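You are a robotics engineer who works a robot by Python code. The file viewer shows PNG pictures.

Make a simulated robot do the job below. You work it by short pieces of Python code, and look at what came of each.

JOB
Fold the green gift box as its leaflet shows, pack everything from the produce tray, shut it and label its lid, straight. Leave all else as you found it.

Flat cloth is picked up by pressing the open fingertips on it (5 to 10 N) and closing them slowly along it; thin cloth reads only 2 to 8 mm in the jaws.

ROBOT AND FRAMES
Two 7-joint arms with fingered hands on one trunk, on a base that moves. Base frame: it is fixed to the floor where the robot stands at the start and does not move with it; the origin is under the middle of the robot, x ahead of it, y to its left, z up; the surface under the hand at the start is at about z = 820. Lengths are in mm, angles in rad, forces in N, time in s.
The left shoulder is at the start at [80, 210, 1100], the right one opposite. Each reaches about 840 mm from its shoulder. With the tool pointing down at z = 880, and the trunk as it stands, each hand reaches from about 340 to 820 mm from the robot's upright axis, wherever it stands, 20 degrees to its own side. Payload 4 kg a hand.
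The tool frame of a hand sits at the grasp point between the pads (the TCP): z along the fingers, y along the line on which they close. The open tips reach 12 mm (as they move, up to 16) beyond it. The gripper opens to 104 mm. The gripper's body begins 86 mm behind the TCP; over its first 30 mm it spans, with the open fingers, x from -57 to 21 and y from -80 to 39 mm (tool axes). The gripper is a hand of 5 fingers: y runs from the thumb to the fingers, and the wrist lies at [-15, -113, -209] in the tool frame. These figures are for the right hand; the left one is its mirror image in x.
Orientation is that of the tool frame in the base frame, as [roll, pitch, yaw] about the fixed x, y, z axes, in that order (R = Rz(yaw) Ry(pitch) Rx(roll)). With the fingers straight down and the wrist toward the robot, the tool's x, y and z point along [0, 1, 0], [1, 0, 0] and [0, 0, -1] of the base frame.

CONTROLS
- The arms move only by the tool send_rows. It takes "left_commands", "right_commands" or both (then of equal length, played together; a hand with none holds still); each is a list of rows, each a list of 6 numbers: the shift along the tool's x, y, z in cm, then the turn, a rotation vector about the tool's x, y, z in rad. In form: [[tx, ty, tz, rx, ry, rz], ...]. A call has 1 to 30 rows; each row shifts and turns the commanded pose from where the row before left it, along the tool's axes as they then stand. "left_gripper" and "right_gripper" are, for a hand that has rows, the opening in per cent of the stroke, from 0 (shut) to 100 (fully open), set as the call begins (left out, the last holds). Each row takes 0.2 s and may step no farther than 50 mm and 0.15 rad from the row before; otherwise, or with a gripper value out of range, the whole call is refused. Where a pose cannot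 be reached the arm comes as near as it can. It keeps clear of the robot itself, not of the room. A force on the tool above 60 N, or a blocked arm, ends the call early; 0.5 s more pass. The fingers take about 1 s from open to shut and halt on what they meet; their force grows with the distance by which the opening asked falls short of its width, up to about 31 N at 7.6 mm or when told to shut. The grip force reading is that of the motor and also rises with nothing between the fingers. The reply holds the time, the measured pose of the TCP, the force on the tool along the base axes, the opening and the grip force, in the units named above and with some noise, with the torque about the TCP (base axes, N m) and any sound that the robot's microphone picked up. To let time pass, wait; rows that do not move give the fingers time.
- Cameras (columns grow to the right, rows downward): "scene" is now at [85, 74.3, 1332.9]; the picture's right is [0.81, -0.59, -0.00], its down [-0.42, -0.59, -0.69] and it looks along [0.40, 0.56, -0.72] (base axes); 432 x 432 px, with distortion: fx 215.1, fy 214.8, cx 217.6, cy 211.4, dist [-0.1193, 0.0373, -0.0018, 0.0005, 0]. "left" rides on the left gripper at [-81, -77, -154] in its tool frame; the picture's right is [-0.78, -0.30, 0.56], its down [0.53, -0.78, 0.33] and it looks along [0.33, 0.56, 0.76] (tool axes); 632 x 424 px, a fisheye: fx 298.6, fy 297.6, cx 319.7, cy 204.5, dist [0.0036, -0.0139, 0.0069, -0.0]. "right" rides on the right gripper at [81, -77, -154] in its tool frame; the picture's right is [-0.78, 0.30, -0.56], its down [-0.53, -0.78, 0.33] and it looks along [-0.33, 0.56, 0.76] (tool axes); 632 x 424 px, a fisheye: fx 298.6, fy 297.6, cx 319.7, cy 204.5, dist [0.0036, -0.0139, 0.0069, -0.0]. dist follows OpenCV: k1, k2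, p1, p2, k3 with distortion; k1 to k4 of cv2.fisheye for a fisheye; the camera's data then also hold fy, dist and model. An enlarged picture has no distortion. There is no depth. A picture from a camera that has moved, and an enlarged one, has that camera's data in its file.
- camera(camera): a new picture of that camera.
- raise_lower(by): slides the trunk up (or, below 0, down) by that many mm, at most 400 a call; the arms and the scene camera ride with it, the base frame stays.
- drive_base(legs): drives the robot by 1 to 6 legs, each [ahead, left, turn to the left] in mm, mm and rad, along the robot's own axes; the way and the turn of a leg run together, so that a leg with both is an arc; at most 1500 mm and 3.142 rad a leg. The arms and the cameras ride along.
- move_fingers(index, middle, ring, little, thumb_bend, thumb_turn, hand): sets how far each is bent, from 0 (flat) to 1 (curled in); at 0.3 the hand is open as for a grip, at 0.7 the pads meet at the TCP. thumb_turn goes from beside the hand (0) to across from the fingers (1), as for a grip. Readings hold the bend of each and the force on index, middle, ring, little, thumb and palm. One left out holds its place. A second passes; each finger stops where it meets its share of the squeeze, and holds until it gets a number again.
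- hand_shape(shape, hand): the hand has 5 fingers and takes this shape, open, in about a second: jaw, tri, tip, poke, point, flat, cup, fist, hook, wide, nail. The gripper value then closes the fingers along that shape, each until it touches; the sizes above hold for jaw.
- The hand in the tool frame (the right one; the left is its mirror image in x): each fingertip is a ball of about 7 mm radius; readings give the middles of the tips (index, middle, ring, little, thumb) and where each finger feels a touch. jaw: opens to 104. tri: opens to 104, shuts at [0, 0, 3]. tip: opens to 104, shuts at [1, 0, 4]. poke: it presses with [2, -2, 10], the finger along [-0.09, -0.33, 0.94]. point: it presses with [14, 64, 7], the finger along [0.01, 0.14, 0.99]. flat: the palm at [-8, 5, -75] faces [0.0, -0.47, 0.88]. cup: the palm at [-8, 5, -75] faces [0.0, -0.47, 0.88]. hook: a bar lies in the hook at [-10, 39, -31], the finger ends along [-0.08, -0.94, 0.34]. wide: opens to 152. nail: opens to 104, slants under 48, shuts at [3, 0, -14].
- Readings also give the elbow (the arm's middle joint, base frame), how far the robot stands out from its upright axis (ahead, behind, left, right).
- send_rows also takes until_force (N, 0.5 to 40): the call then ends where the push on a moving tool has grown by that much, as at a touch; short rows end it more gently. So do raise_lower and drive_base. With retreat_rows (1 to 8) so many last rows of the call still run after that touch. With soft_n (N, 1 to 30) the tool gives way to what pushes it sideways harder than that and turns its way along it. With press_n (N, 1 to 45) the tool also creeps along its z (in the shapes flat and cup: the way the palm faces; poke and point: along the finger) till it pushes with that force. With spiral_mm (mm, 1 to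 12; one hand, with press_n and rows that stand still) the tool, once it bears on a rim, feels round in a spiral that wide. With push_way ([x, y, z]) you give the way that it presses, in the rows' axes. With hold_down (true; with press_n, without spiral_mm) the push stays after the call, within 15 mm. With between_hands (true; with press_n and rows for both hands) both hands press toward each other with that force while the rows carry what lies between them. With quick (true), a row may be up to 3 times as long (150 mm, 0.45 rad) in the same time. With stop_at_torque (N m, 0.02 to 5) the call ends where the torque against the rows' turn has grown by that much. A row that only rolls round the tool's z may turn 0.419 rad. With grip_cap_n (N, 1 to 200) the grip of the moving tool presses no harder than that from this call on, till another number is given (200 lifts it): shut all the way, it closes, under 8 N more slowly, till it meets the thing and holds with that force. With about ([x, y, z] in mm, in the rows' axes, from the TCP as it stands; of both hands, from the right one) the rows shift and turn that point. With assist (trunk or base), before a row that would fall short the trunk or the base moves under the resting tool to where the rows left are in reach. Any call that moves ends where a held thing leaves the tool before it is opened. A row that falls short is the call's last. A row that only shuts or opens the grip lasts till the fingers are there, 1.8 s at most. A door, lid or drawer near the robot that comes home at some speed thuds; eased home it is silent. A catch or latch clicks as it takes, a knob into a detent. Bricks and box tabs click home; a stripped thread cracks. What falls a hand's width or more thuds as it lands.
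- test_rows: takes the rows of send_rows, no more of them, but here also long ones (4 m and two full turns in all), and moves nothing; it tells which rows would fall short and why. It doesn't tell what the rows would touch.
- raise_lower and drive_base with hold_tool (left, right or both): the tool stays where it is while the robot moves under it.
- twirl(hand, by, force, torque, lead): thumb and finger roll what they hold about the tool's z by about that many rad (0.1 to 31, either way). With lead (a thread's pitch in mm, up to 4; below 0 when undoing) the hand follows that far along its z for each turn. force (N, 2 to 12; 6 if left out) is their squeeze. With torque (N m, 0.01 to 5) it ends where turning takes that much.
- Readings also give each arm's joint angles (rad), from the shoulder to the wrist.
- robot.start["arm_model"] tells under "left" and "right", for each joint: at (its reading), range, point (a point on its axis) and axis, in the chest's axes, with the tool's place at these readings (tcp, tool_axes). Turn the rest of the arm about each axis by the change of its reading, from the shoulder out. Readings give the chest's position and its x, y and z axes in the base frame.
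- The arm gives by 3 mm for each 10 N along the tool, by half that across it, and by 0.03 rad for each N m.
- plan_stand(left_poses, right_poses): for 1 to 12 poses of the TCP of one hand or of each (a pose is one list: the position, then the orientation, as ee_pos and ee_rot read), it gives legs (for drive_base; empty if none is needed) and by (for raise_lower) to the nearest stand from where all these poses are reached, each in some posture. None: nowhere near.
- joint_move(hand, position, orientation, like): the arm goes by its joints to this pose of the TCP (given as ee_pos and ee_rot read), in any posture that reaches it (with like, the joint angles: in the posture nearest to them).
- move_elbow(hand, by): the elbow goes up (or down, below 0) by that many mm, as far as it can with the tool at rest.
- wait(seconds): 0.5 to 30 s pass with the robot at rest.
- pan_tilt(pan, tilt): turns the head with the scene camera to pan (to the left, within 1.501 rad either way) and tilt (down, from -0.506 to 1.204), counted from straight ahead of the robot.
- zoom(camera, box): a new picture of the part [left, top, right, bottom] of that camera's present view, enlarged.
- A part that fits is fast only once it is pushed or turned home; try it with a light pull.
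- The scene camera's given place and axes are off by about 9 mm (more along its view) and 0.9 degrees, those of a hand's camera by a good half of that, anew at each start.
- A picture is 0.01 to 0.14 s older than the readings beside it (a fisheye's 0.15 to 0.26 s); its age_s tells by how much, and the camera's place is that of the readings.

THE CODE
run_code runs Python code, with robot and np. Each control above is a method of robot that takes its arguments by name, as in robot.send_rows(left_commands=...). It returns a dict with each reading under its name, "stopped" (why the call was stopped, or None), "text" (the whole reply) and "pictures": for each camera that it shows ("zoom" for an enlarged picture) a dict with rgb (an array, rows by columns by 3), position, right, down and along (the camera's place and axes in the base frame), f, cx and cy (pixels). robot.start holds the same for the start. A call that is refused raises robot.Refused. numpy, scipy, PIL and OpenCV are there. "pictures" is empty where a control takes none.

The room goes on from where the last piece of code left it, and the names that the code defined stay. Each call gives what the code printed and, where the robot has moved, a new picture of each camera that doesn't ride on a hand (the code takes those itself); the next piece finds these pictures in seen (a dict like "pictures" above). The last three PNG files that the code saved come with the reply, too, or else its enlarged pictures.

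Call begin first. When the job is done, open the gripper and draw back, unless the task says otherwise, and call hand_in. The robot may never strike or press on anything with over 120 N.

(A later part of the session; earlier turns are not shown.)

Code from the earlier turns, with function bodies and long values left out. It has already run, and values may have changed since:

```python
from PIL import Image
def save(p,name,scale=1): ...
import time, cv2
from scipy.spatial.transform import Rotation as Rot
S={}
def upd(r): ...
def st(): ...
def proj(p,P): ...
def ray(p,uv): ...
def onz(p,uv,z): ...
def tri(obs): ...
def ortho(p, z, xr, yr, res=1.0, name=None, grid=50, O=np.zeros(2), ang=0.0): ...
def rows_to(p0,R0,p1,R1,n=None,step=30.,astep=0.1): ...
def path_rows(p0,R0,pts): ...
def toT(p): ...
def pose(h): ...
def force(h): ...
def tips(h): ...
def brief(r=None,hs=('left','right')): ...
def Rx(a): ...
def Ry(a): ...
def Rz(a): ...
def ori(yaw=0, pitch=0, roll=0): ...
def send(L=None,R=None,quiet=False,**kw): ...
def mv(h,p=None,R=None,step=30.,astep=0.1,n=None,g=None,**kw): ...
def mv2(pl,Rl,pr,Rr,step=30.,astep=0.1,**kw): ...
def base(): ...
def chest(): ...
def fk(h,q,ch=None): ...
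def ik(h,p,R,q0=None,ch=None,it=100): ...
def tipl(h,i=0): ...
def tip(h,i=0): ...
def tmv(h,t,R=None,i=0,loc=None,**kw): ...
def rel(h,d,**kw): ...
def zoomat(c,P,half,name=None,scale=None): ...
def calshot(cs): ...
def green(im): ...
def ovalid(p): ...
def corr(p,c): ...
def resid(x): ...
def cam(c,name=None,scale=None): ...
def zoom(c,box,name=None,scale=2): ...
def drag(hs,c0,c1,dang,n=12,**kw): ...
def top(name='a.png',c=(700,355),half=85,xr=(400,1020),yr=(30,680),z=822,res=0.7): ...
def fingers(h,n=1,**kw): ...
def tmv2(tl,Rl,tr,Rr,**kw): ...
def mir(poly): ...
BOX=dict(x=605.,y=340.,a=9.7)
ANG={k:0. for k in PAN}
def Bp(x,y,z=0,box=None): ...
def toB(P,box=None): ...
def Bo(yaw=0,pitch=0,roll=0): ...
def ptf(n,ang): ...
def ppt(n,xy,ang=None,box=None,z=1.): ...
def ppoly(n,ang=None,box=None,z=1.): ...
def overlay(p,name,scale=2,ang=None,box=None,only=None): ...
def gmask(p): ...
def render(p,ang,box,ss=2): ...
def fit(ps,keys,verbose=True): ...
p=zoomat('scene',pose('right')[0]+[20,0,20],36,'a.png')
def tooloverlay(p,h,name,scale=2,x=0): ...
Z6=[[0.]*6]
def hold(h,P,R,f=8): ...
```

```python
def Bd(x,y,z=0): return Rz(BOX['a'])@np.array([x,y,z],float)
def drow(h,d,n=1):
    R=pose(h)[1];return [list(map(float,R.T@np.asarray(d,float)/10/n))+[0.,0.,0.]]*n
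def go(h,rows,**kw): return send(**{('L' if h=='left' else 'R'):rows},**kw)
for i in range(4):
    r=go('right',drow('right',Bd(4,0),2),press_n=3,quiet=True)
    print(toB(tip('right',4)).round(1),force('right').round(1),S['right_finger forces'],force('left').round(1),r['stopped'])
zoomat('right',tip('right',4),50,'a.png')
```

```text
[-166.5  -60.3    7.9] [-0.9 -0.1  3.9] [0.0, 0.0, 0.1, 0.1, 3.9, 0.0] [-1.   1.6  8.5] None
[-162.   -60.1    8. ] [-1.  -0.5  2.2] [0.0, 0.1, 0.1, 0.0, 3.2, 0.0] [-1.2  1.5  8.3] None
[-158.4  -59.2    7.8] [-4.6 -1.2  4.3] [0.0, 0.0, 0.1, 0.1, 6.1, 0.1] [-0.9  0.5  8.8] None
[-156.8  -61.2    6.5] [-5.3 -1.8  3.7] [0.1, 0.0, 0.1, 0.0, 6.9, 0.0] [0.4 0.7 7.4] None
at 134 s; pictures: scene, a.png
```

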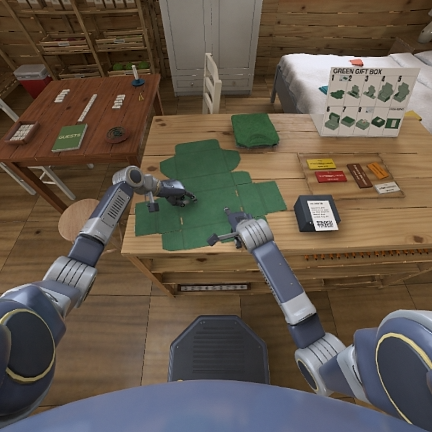

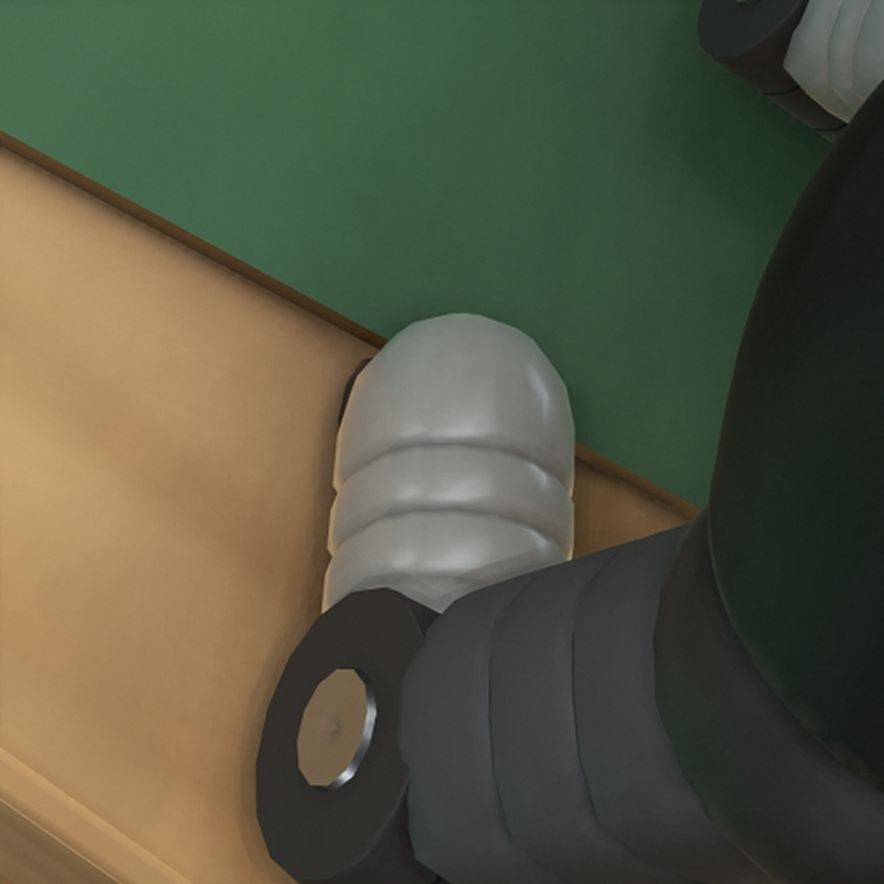

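```python
for i in range(4):
    r=go('right',drow('right',Bd(0.6,0,2.0),2),quiet=True)
    print(toB(tip('right',4)).round(1),force('right').round(1),S['right_finger forces'],force('left').round(1),r['stopped'])
zoomat('right',tip('right',4),70,'a.png')
p=zoomat('scene',[560,340,822],70);overlay(p,'b.png',2.5)
```

```text
[-156.   -60.5    7.8] [-4.2 -2.1  0.9] [0.0, 0.0, 0.1, 0.0, 5.0, 0.0] [1.4 0.9 7.9] None
[-155.8  -61.3   10.7] [-2.9 -1.8 -0.8] [0.0, 0.1, 0.0, 0.0, 3.6, 0.1] [1.8 1.6 7.4] None
[-154.1  -61.8   11.8] [-4.1 -1.1 -1.8] [0.0, 0.0, 0.0, 0.1, 3.2, 0.1] [1.2 1.5 7.2] None
[-154.1  -61.7   11.3] [-4.2 -2.8 -1.8] [0.0, 0.1, 0.0, 0.0, 4.0, 0.0] [1.5 1.2 7.5] None
at 137 s; pictures: scene, a.png, b.png
```

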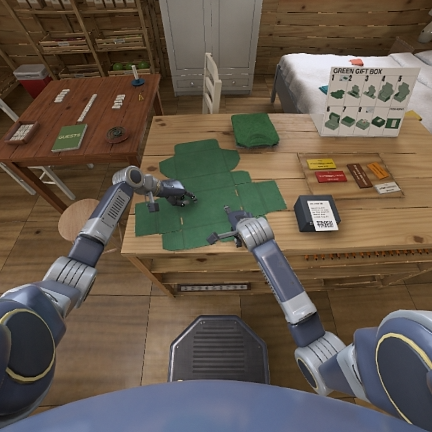

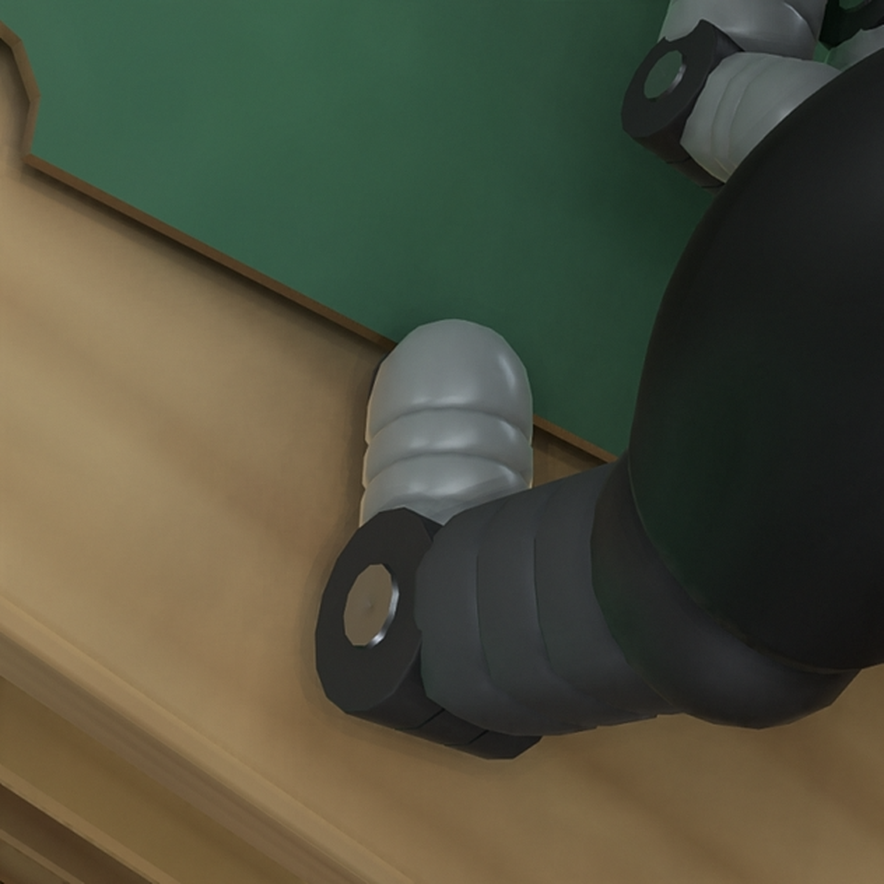

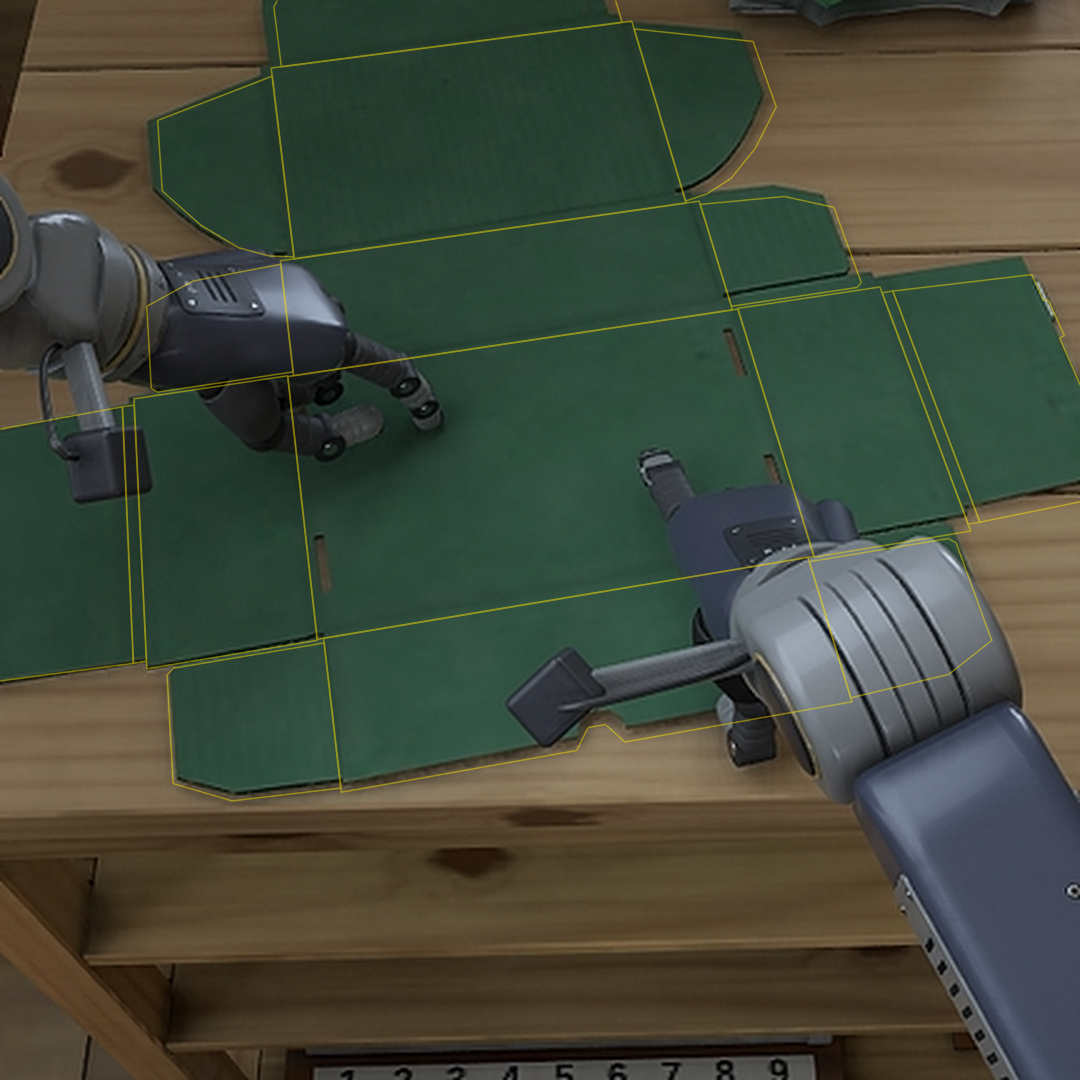

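```python
def fB(h): return force(h)@Rz(BOX['a'])
for i in range(6):
    r=go('right',drow('right',Bd(0.5+0.15*i,0,3.0),2),quiet=True)
    print(toB(tip('right',4)).round(1),fB('right').round(1),S['right_finger forces'][4],fB('left').round(1),r['stopped'])
zoomat('right',tip('right',4),70,'a.png')
p=zoomat('scene',[560,340,822],70);overlay(p,'b.png',2.5)
```

```text
[-149.9  -61.6   19.8] [ 0.3 -1.   0.4] 0.1 [2.3 1.1 7.6] None
[-150.7  -60.8   21.6] [0.5 0.3 0.4] 0.1 [1.2 0.5 6.5] None
[-148.8  -61.7   23.3] [0.9 0.1 0.3] 0.0 [0.9 0.2 8.3] None
[-145.9  -61.3   27.2] [-0.   0.6  0.1] 0.0 [1.6 0.3 6.4] None
[-146.7  -59.4   31.5] [ 0.1 -0.4  1.1] 0.1 [1.8 0.5 7.6] None
[-146.8  -60.4   34.2] [-0.3  0.3 -0.5] 0.0 [2.  1.6 8.6] None
at 142 s; pictures: scene, a.png, b.png
```

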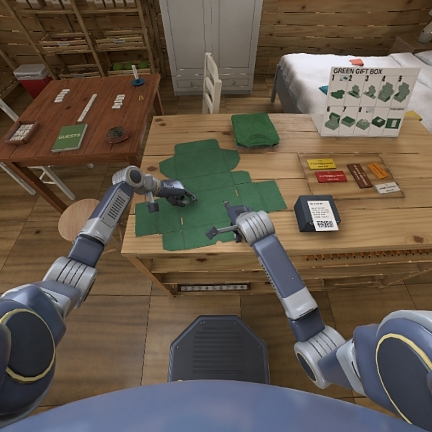

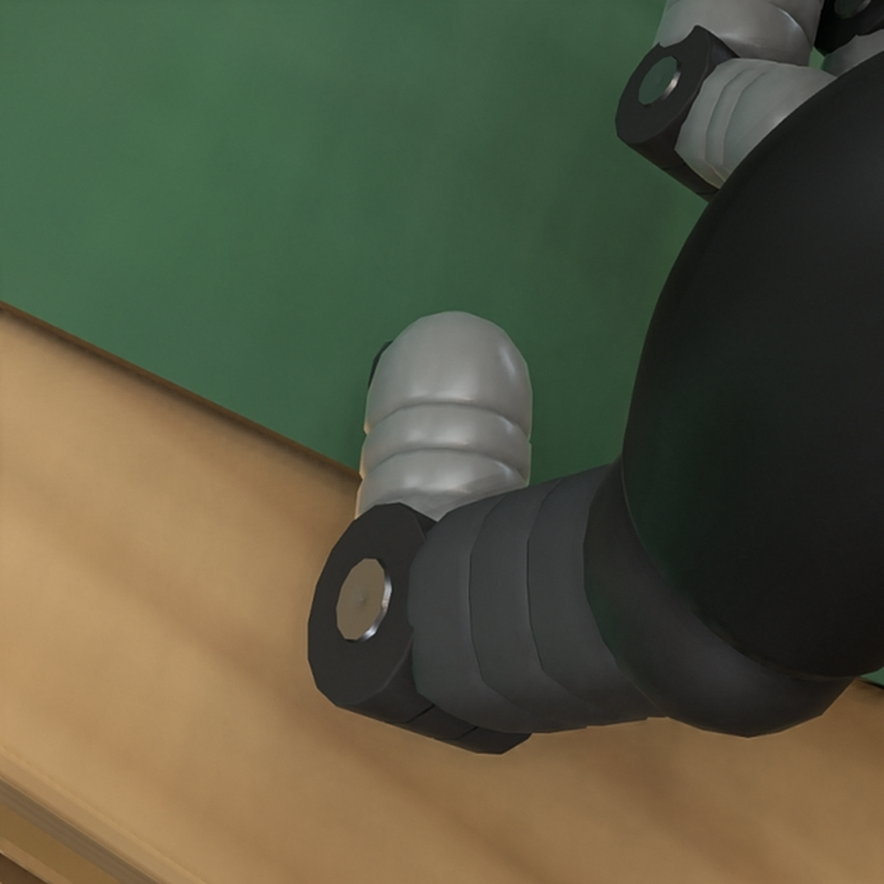

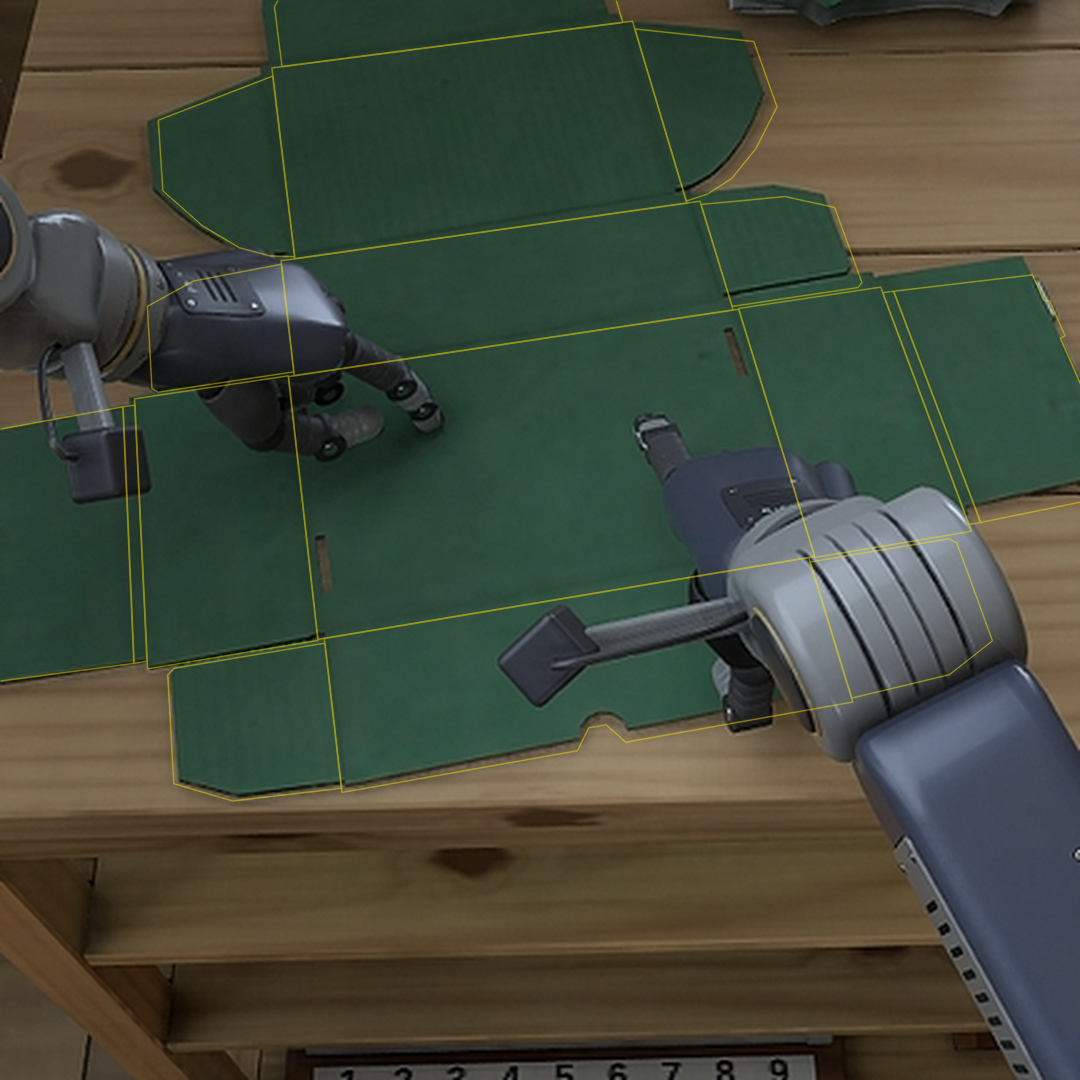

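```python
rel('left',[0,0,30],quiet=True)
p=zoomat('scene',[680,350,822],90);fit([p],['x','y','a'])
tmv('right',Bp(-168,-30,30),Bo(0,0),i=4,quiet=True)
hold('left',Bp(-25,25,9),Bo(-70,0),18)
r=rel('right',[0,0,-26],n=10,until_force=2,quiet=True)
r=send(R=Z6*2,press_n=2.5,quiet=True)
def show(h='right',i=4,o='left',r=None):
    print(toB(tip(h,i)).round(1),fB(h).round(1),S[h+'_finger forces'][i],'|',toB(tip(o)).round(1),fB(o).round(1),r and r['stopped'])
show()
for i in range(8):
    r=go('right',drow('right',Bd(3 if i<3 else 2,0),2),press_n=2.5,quiet=True);show(r=r)
    if fB('right')[0]<-8.5:break
```

```text
{'x': 609.8, 'y': 342.3, 'a': 11.1} {}
hold left [-24.2  22.5   7.9] [-3.2  4.5 12.9] [13.6, 0.1, 0.0, 0.0, 0.1, 0.1] None
[-166.9  -30.4    8.6] [-0.1 -0.2  2.7] 3.3 | [-23.4  19.4   7. ] [-2.9  4.1 17. ] None
[-164.7  -30.4    7.5] [-1.6 -0.4  3.5] 3.0 | [-23.1  19.3   7.2] [-2.9  4.4 16.3] None
[-161.1  -29.8    9.5] [-1.6 -0.5  4.6] 3.7 | [-23.1  19.3   7.2] [-2.5  3.9 16.5] None
[-159.7  -29.3    7. ] [-5.  -0.5  4.7] 6.2 | [-23.1  18.9   7.2] [-1.5  3.1 17.1] None
[-159.9  -30.6    7. ] [-5.5 -0.6  4. ] 6.8 | [-22.9  19.9   6.5] [-2.2  4.  16.9] None
[-157.2  -30.3    8.5] [-5.9 -1.   4.9] 8.3 | [-23.2  19.3   7.2] [-0.3  2.9 15.5] None
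[-156.3  -31.2   10.7] [-7.6 -1.8  3.4] 9.5 | [-22.6  19.2   7.3] [ 0.1  2.1 16.6] None
[-157.2  -29.4    9.4] [-9.6 -2.1  4.8] 11.9 | [-22.1  21.8   7.9] [ 1.1  2.1 17.2] None
at 156 s; pictures: scene, 237_zoom.png
```

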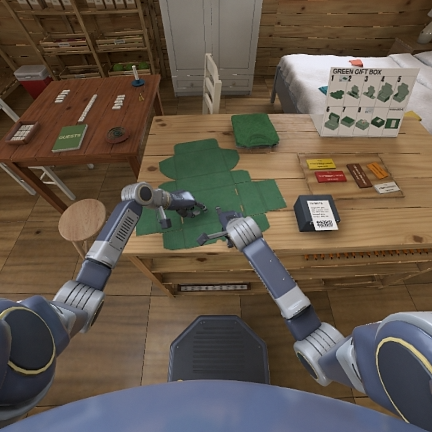

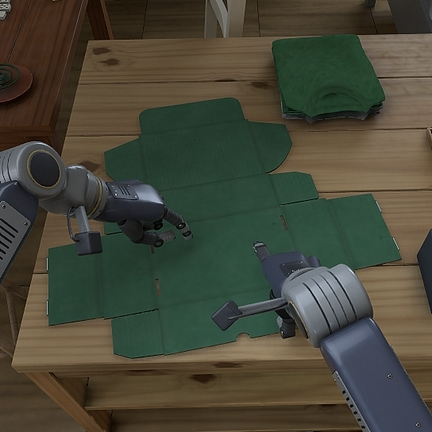

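```python
for i in range(12):
    f=-fB('right')[0]
    dx=np.clip((9.5-f)*0.5,-0.5,1.5)+0.05*i
    r=go('right',drow('right',Bd(dx,0,2.0),1),quiet=True);show(r=r)
    if S['right_finger forces'][4]<1:break
zoomat('right',tip('right',4),70,'a.png')
```

```text
[-156.4  -30.6    7.8] [-7.3 -0.6  0.8] 7.9 | [-21.7  21.9   8. ] [ 1.6  2.9 17.2] None
[-154.9  -31.     9.4] [-7.9 -1.8 -0.5] 7.7 | [-21.6  21.8   7.9] [ 1.3  1.7 17.6] None
[-154.2  -29.6    9.9] [-8.3 -1.9 -0.6] 8.2 | [-20.9  22.3   8.6] [ 1.7  1.6 17.9] None
[-153.   -29.7   12.1] [-8.5 -1.1 -0.2] 7.8 | [-20.6  22.3   8.7] [ 1.3  1.2 16.5] None
[-153.6  -30.3   15.1] [-8.1 -1.3 -0.8] 8.5 | [-20.3  20.9   7.2] [ 3.2  1.6 17.7] None
[-153.2  -28.8   16.9] [-9.4 -0.7 -1.4] 8.8 | [-20.4  20.3   8.5] [ 2.6  0.4 17.5] None
[-152.8  -30.    19.1] [-8.9 -2.4 -0.8] 8.3 | [-20.4  20.3   6.7] [ 2.4  1.  18. ] None
[-143.1  -30.6   23.5] [ 0.6 -0.5 -0.1] 0.1 | [-20.3  22.2   6.6] [ 1.  2. 19.] None
at 161 s; pictures: scene, a.png
```

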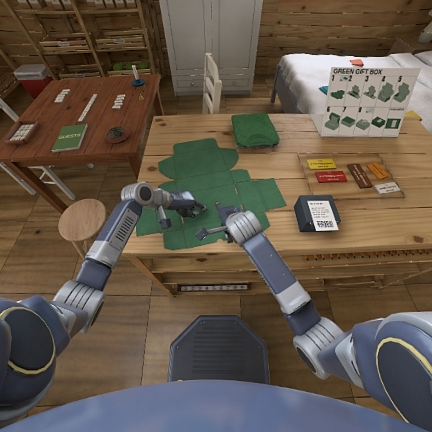

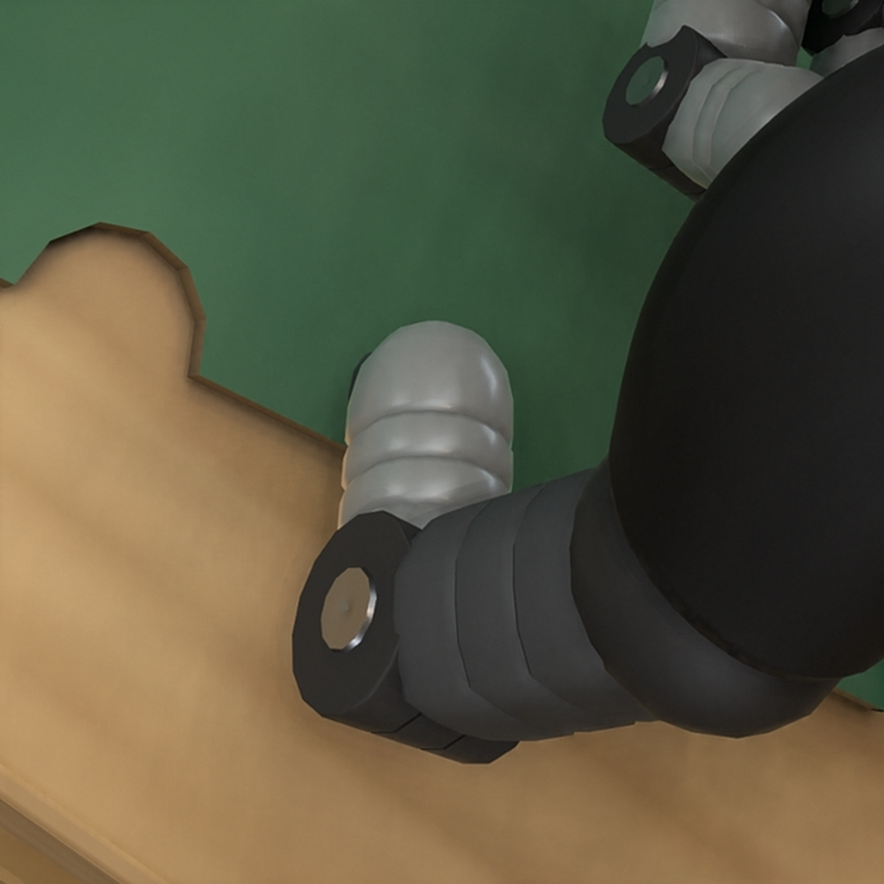

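```python
rel('right',[-10,0,60],quiet=True);rel('left',[0,0,60],quiet=True)
upd(robot.hand_shape(shape='point',hand='right'))
tmv2(Bp(88,220,60),ori(-10,0),Bp(90,-201,60),ori(15,0))
p=zoomat('scene',[680,350,822],90);fit([p],['x','y','a']);overlay(p,'a.png',2.5)
print(S['left_joint angles'],S['right_joint angles'])
```

```text
left pos [595.1 599.5 879.3] z [ 0.    0.01 -1.  ] y [ 0.98 -0.18  0.  ] F [ 1.1  0.2 -0.1] w 95.8 ff [0.0, 0.1, 0.1, 0.0, 0.0, 0.0]
right pos [675.7 131.2 881.1] z [-0. -0. -1.] y [ 0.97  0.26 -0.  ] F [-0.  -0.1  0.2] w 0.2 ff [0.1, 0.0, 0.0, 0.0, 0.1, 0.1]
  >> left joints allow a turn about the tool's z of: [2.094, -2.967]
  >> right joints allow a turn about the tool's z of: [1.92, -1.222]
{'x': 615.6, 'y': 343.0, 'a': 12.3} {}
[0.869, 0.45, -0.801, 1.496, 0.452, -1.169, -0.213] [0.234, 0.623, -0.333, 1.14, 0.335, -1.103, -0.232]
at 169 s; pictures: scene, a.png
```

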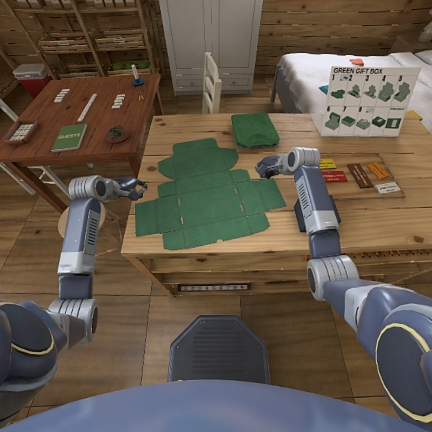

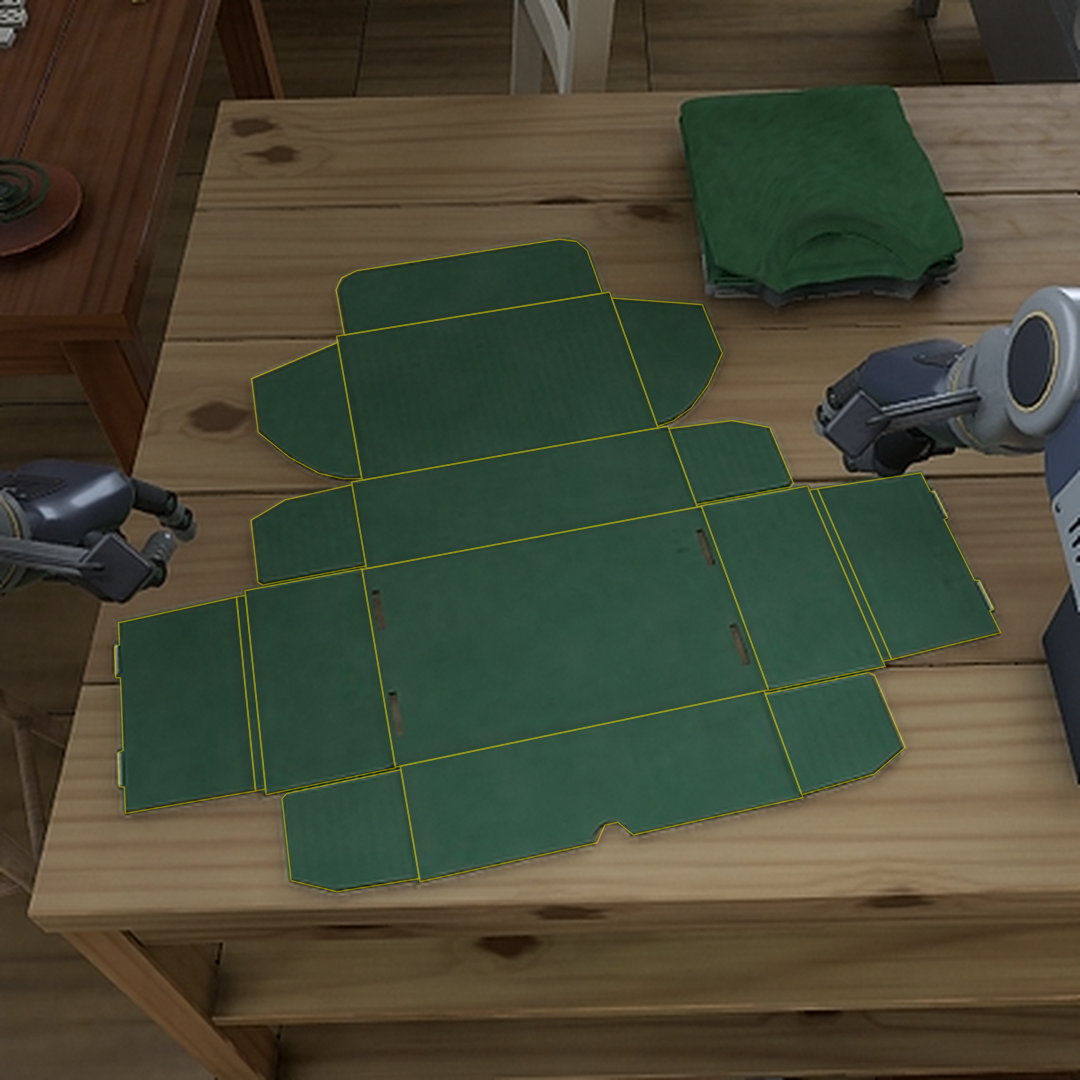

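```python
tmv2(Bp(88,220,20),ori(-10,0),Bp(91,-202,20),ori(15,0),quiet=True)
for h in('left','right'):
    rel(h,[0,0,-18],n=6,until_force=2,quiet=True);print(toB(tip(h)),force(h))
tgt=dict(x=530.,y=385.,a=0.)
tl=Bp(79,220,0,tgt);tr=Bp(83,-194,0,tgt)
dl=tl-tip('left');dr=tr-tip('right');dl[2]=0;dr[2]=0
r=send(Z6+drow('left',dl,20),Z6+drow('right',dr,20),press_n=2.5)
mv2(pose('left')[0]+[5,0,70],pose('left')[1],pose('right')[0]+[5,0,70],pose('right')[1],quiet=True)
BOX.update(tgt)
p=zoomat('scene',[600,380,822],100);fit([p],['x','y','a']);overlay(p,'a.png',2.5)
```

```text
[ 87.71  218.91    6.032] [ 0.316 -0.012  1.2  ]
[  90.88  -198.716    7.44 ] [-0.304  0.328  0.9  ]
left pos [550.7 628.9 826.1] z [ 0.01 -0.01 -1.  ] y [ 0.98 -0.17  0.01] F [1.  0.1 4.8] w 0.0 ff [3.7, 0.0, 0.0, 0.1, 0.0, 0.0]
right pos [556.8 160.  824.2] z [ 0.01  0.   -1.  ] y [0.97 0.26 0.01] F [ 1.5 -0.3  4.6] w 95.9 ff [5.3, 0.0, 0.1, 0.1, 0.0, 0.1]
  >> left joints allow a turn about the tool's z of: [2.618, -3.316]
  >> right joints allow a turn about the tool's z of: [2.967, -2.618]
{'x': 528.5, 'y': 385.5, 'a': -0.9} {}
at 179 s; pictures: scene, a.png
```

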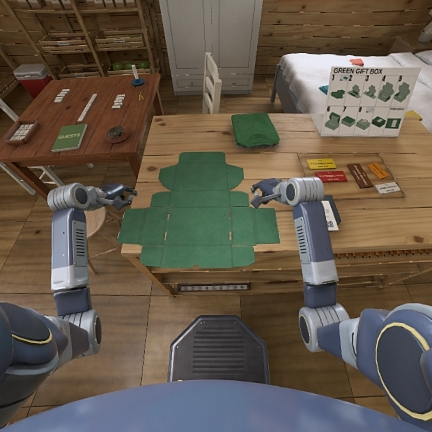

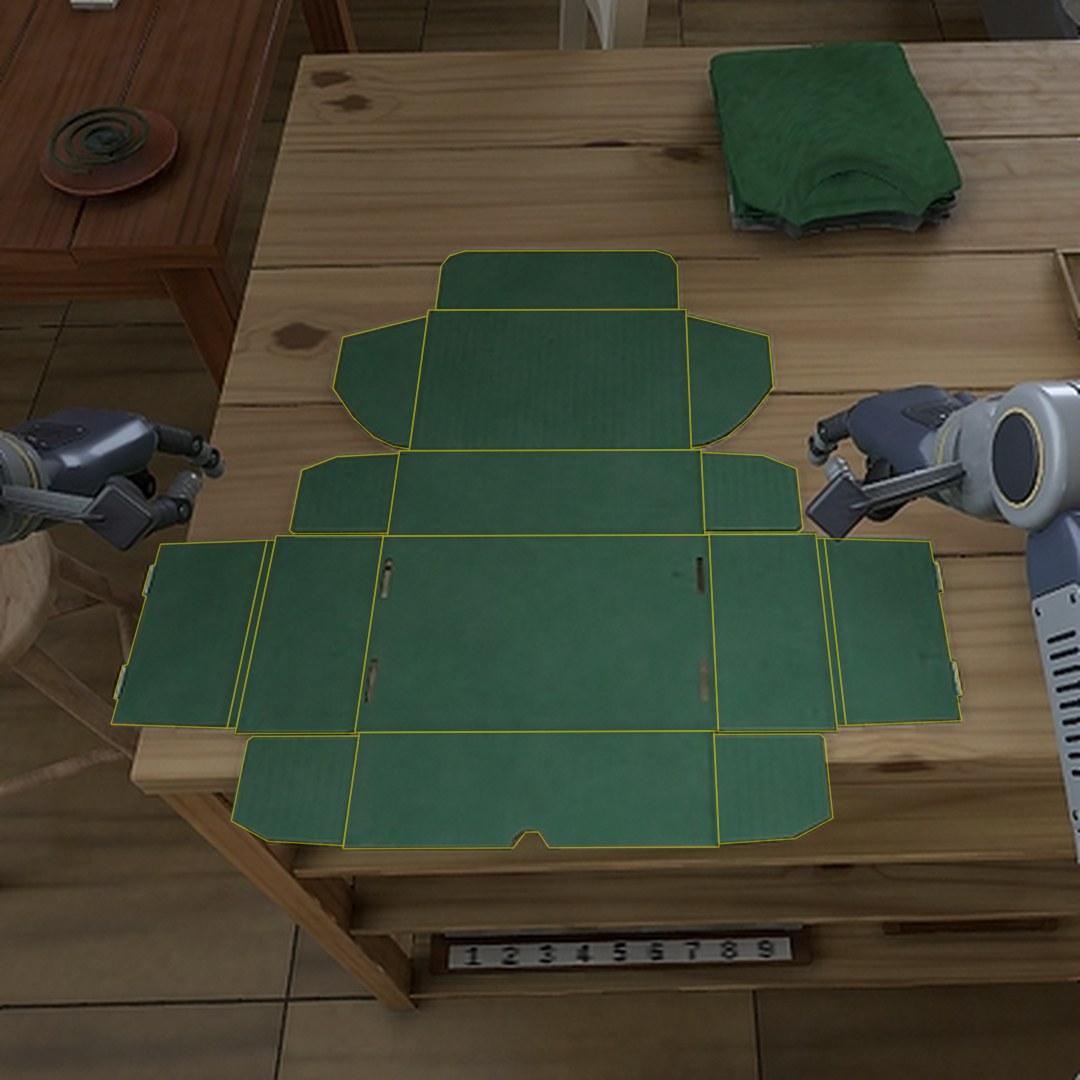

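```python
def drive_to(x,y,a=0.0,**kw):
    b,h=base();d=Rot.from_euler('z',-h).as_matrix()[:2,:2]@(np.array([x,y])-b)
    legs=[[float(d[0]),float(d[1]),0.0]]
    if abs(a-h)>0.01: legs.append([0.,0.,float(a-h)])
    r=upd(robot.drive_base(legs=legs,**kw));print('base',base(),r['stopped']);return r
mv2(pose('left')[0]+[0,0,60],pose('left')[1],pose('right')[0]+[0,0,60],pose('right')[1],quiet=True)
drive_to(-20,385)
def nailshape(h,g=42):
    upd(robot.hand_shape(shape='nail',hand=h));mv(h,n=5,g=g,quiet=True)
nailshape('right');fingers('right',2,index=0.0)
hold('left',Bp(0,40,9),Bo(-70,0),18)
tmv('right',Bp(-180,-50,60),Bo(0,25),i=4)
tmv('right',Bp(-180,-50,-11),Bo(0,25),i=4,until_force=4)
tmv('right',Bp(-144,-50,-11),Bo(0,25),i=4,until_force=3)
print(toB(tips('right')),S['right_joint angles'])
zoomat('right',tip('right',4),90,'a.png')
```

```text
base (array([-16.147, 384.325]), 0.0010000000000000009) None
hold left [ 0.9 36.9  8.2] [-2.7  7.  15.7] [15.7, 0.1, 0.0, 0.0, 0.1, 0.0] None
right pos [381.5 333.6 881. ] z [ 0.42 -0.01 -0.91] y [ 0.91 -0.01  0.42] F [-0.1 -0.8 -0.7] w 112.1 ff [0.0, 0.0, 0.0, 0.0, 0.0, 0.0]
  >> right joints allow a turn about the tool's z of: [3.316, -2.793]
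right pos [380.5 337.7 808.1] z [ 0.42 -0.01 -0.91] y [ 0.91 -0.01  0.42] F [ 0.1  0.8 -0.3] w 112.1 ff [0.0, 0.1, 0.0, 0.1, 0.1, 0.0]
  >> right joints allow a turn about the tool's z of: [3.142, -1.745]
right pos [418.9 334.8 807.9] z [ 0.42 -0.01 -0.91] y [ 0.91 -0.01  0.42] F [ 0.2 -0.2 -0.7] w 112.1 ff [0.0, 0.0, 0.1, 0.0, 0.0, 0.1]
  >> right joints allow a turn about the tool's z of: [2.094, -0.175]
[[ -31.722  -40.495   51.317]
 [-132.503  -61.747   29.381]
 [-138.765  -76.137   34.539]
 [-142.43   -89.227   39.805]
 [-142.432  -51.53   -11.717]] [0.183, -0.271, -0.679, 1.567, -1.159, -0.569, 1.175]
at 202 s; pictures: scene, a.png
```

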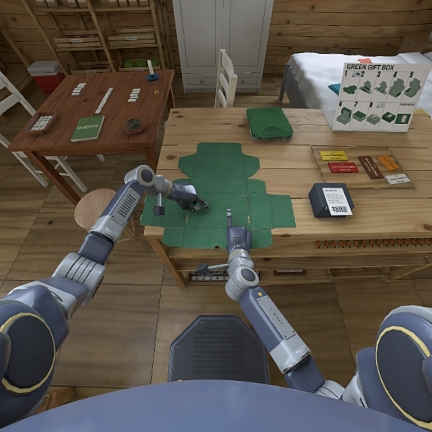

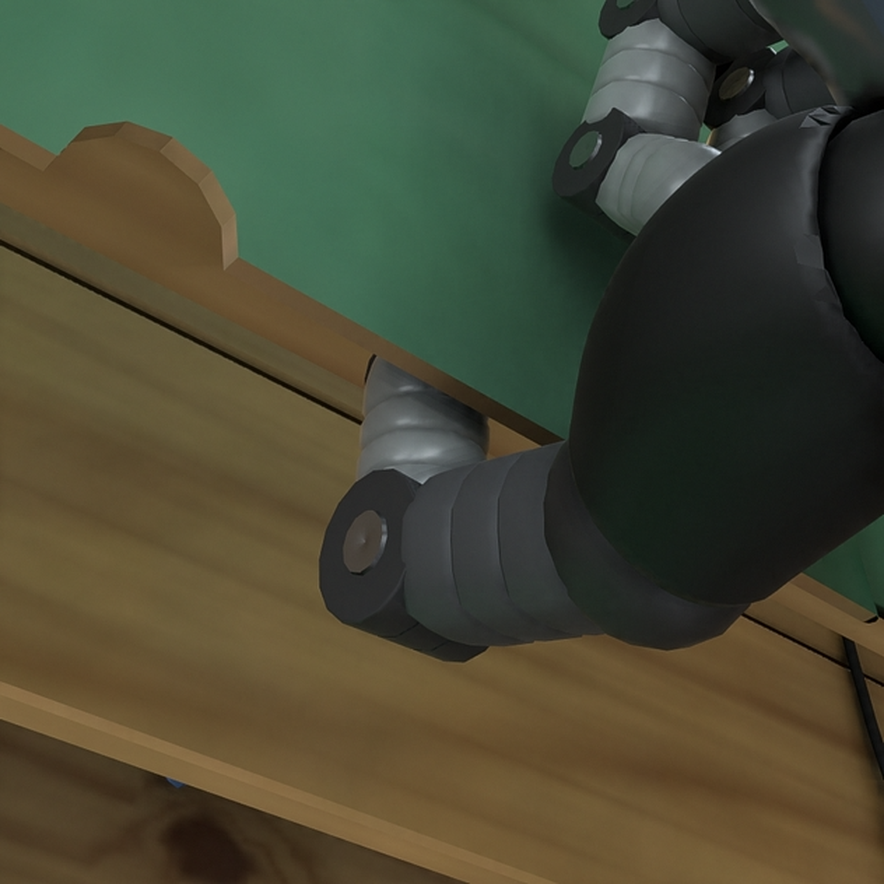

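```python
def follow(h,pts,loc,**kw):
    # pts: list of (tip position,R); loc: point in tool frame
    p0,R0=pose(h);rows=[]
    for t,R in pts:
        p=np.asarray(t)-R@loc;rows+=rows_to(p0,R0,p,R,None,kw.get('step',20.),0.1);p0,R0=p,R
    kw.pop('step',None)
    return go(h,rows,**kw)
def arcF(th,r=64,off=8,y=-50):
    t=np.radians(th);return Bp(-77.5-r*np.cos(t)-off*np.sin(t),y,1+r*np.sin(t)-off*np.cos(t))
loc=np.array([1.4,-30.2,-14.8])
for th in [5,10,15,20,30,40,50,60,75,90]:
    r=follow('right',[(arcF(th),Bo(0,25-th*0.2))],loc,step=6,quiet=True);print(th,end=' ');show(r=r)
ANG['F']=90
p=zoomat('scene',[520,380,850],70);overlay(p,'a.png',2.5)
```

```text
5 [-141.9  -48.8   -3.9] [ 0.   0.4 -1.1] 1.5 | [ 2.4 35.5  8.9] [-1.9  3.  16.8] None
10 [-142.5  -51.6    4.7] [ 0.1  1.5 -3.2] 3.1 | [ 2.3 35.3  9. ] [-2.5  2.2 17.3] None
15 [-143.2  -49.4    8.6] [-0.5 -0.  -3.7] 3.8 | [ 2.5 36.8  8.2] [-1.2  1.8 18. ] None
20 [-138.8  -50.5   12.3] [-1.5  0.  -3.9] 4.4 | [ 3.6 35.6  8.2] [-1.6  1.7 17.2] None
30 [-137.5  -49.8   25.7] [-0.  -0.3 -5.5] 4.7 | [ 1.7 35.5  8.3] [-1.2  2.8 17.2] None
40 [-133.   -51.    35.2] [-0.5 -1.3 -5.2] 4.3 | [ 1.8 35.7  8.4] [-0.7  1.8 18.6] None
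50 [-126.   -48.9   43.5] [-2.  -1.5 -5.2] 4.1 | [ 1.7 35.6  8.4] [-1.5  1.3 17.6] None
60 [-117.4  -51.5   50.8] [-2.6 -0.8 -4.5] 4.2 | [ 4.6 36.2  7.7] [-0.5  1.8 18.1] None
75 [-103.6  -48.9   61.1] [-2.6  0.3 -2.8] 3.9 | [ 4.4 36.1  7.9] [-0.7  1.5 17.3] None
90 [-85.8 -49.9  65.3] [-4.  -1.4 -1. ] 3.5 | [ 4.4 36.   8. ] [-0.3  1.5 18.1] None
at 210 s; pictures: scene, a.png
```

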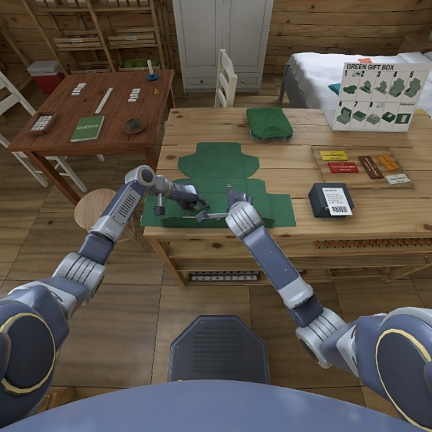

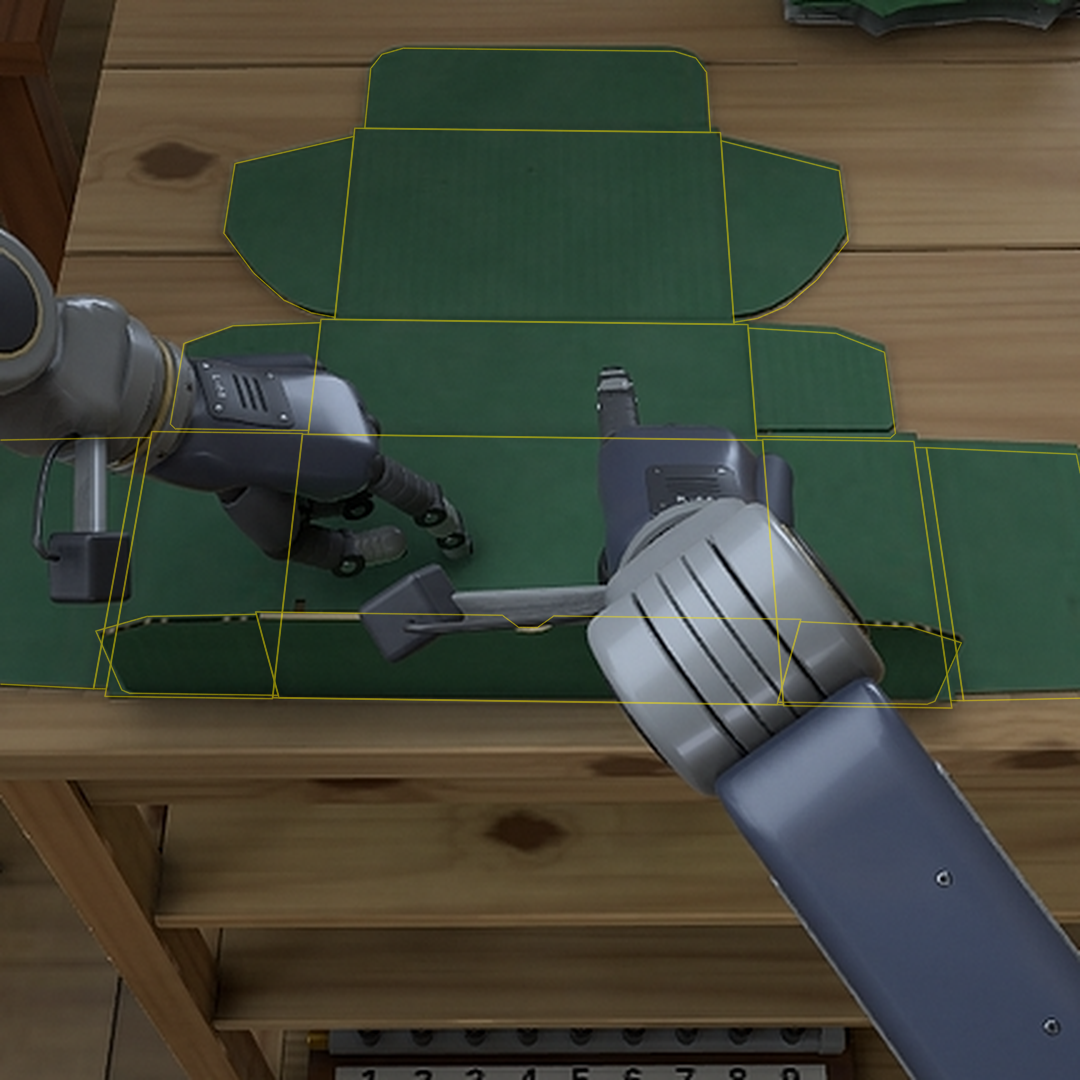

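```python
for th in [100,108,100,92,85,75,62]:
    r=follow('right',[(arcF(th),Bo(0,7))],loc,step=6,quiet=True);print(th,end=' ');show(r=r)
p=zoomat('scene',[520,380,850],70);fit([p],['x','y','a','F']);overlay(p,'a.png',2.5)
pr=zoomat('right',Bp(-77,60,40),110);overlay(pr,'b.png',1.5)
```

```text
100 [-75.5 -50.4  63.6] [-3.6 -0.2  0.2] 3.8 | [ 4.3 36.2  7.9] [-0.6  0.7 18.5] None
108 [-67.2 -50.5  62.2] [-4.   0.2 -0.1] 3.8 | [ 4.4 36.3  8. ] [ 0.9  1.6 17.2] None
100 [-73.8 -50.4  64.6] [-2.2  1.5 -0.9] 2.3 | [ 4.2 35.8  8. ] [ 0.4  0.8 17.1] None
92 [-83.3 -51.9  66.4] [-2.  -0.6  0.2] 1.7 | [ 4.2 35.7  7.9] [-0.7  1.  17.8] None
85 [-92.1 -48.2  63.5] [-1.8 -0.9  0.2] 0.9 | [ 4.5 36.   8. ] [ 0.3  0.8 16.9] None
75 [-102.2  -52.8   61.8] [-0.2  0.7  0.3] 0.5 | [ 4.6 36.1  7.9] [-0.5  0.8 17.1] None
62 [-112.8  -49.3   54.8] [ 0.2 -0.4 -0.3] 0.1 | [ 4.6 36.1  7.9] [-0.1  0.7 18.6] None
{'x': 530.7, 'y': 383.3, 'a': -0.3} {'F': 92.2}
at 216 s; pictures: scene, a.png, b.png
```

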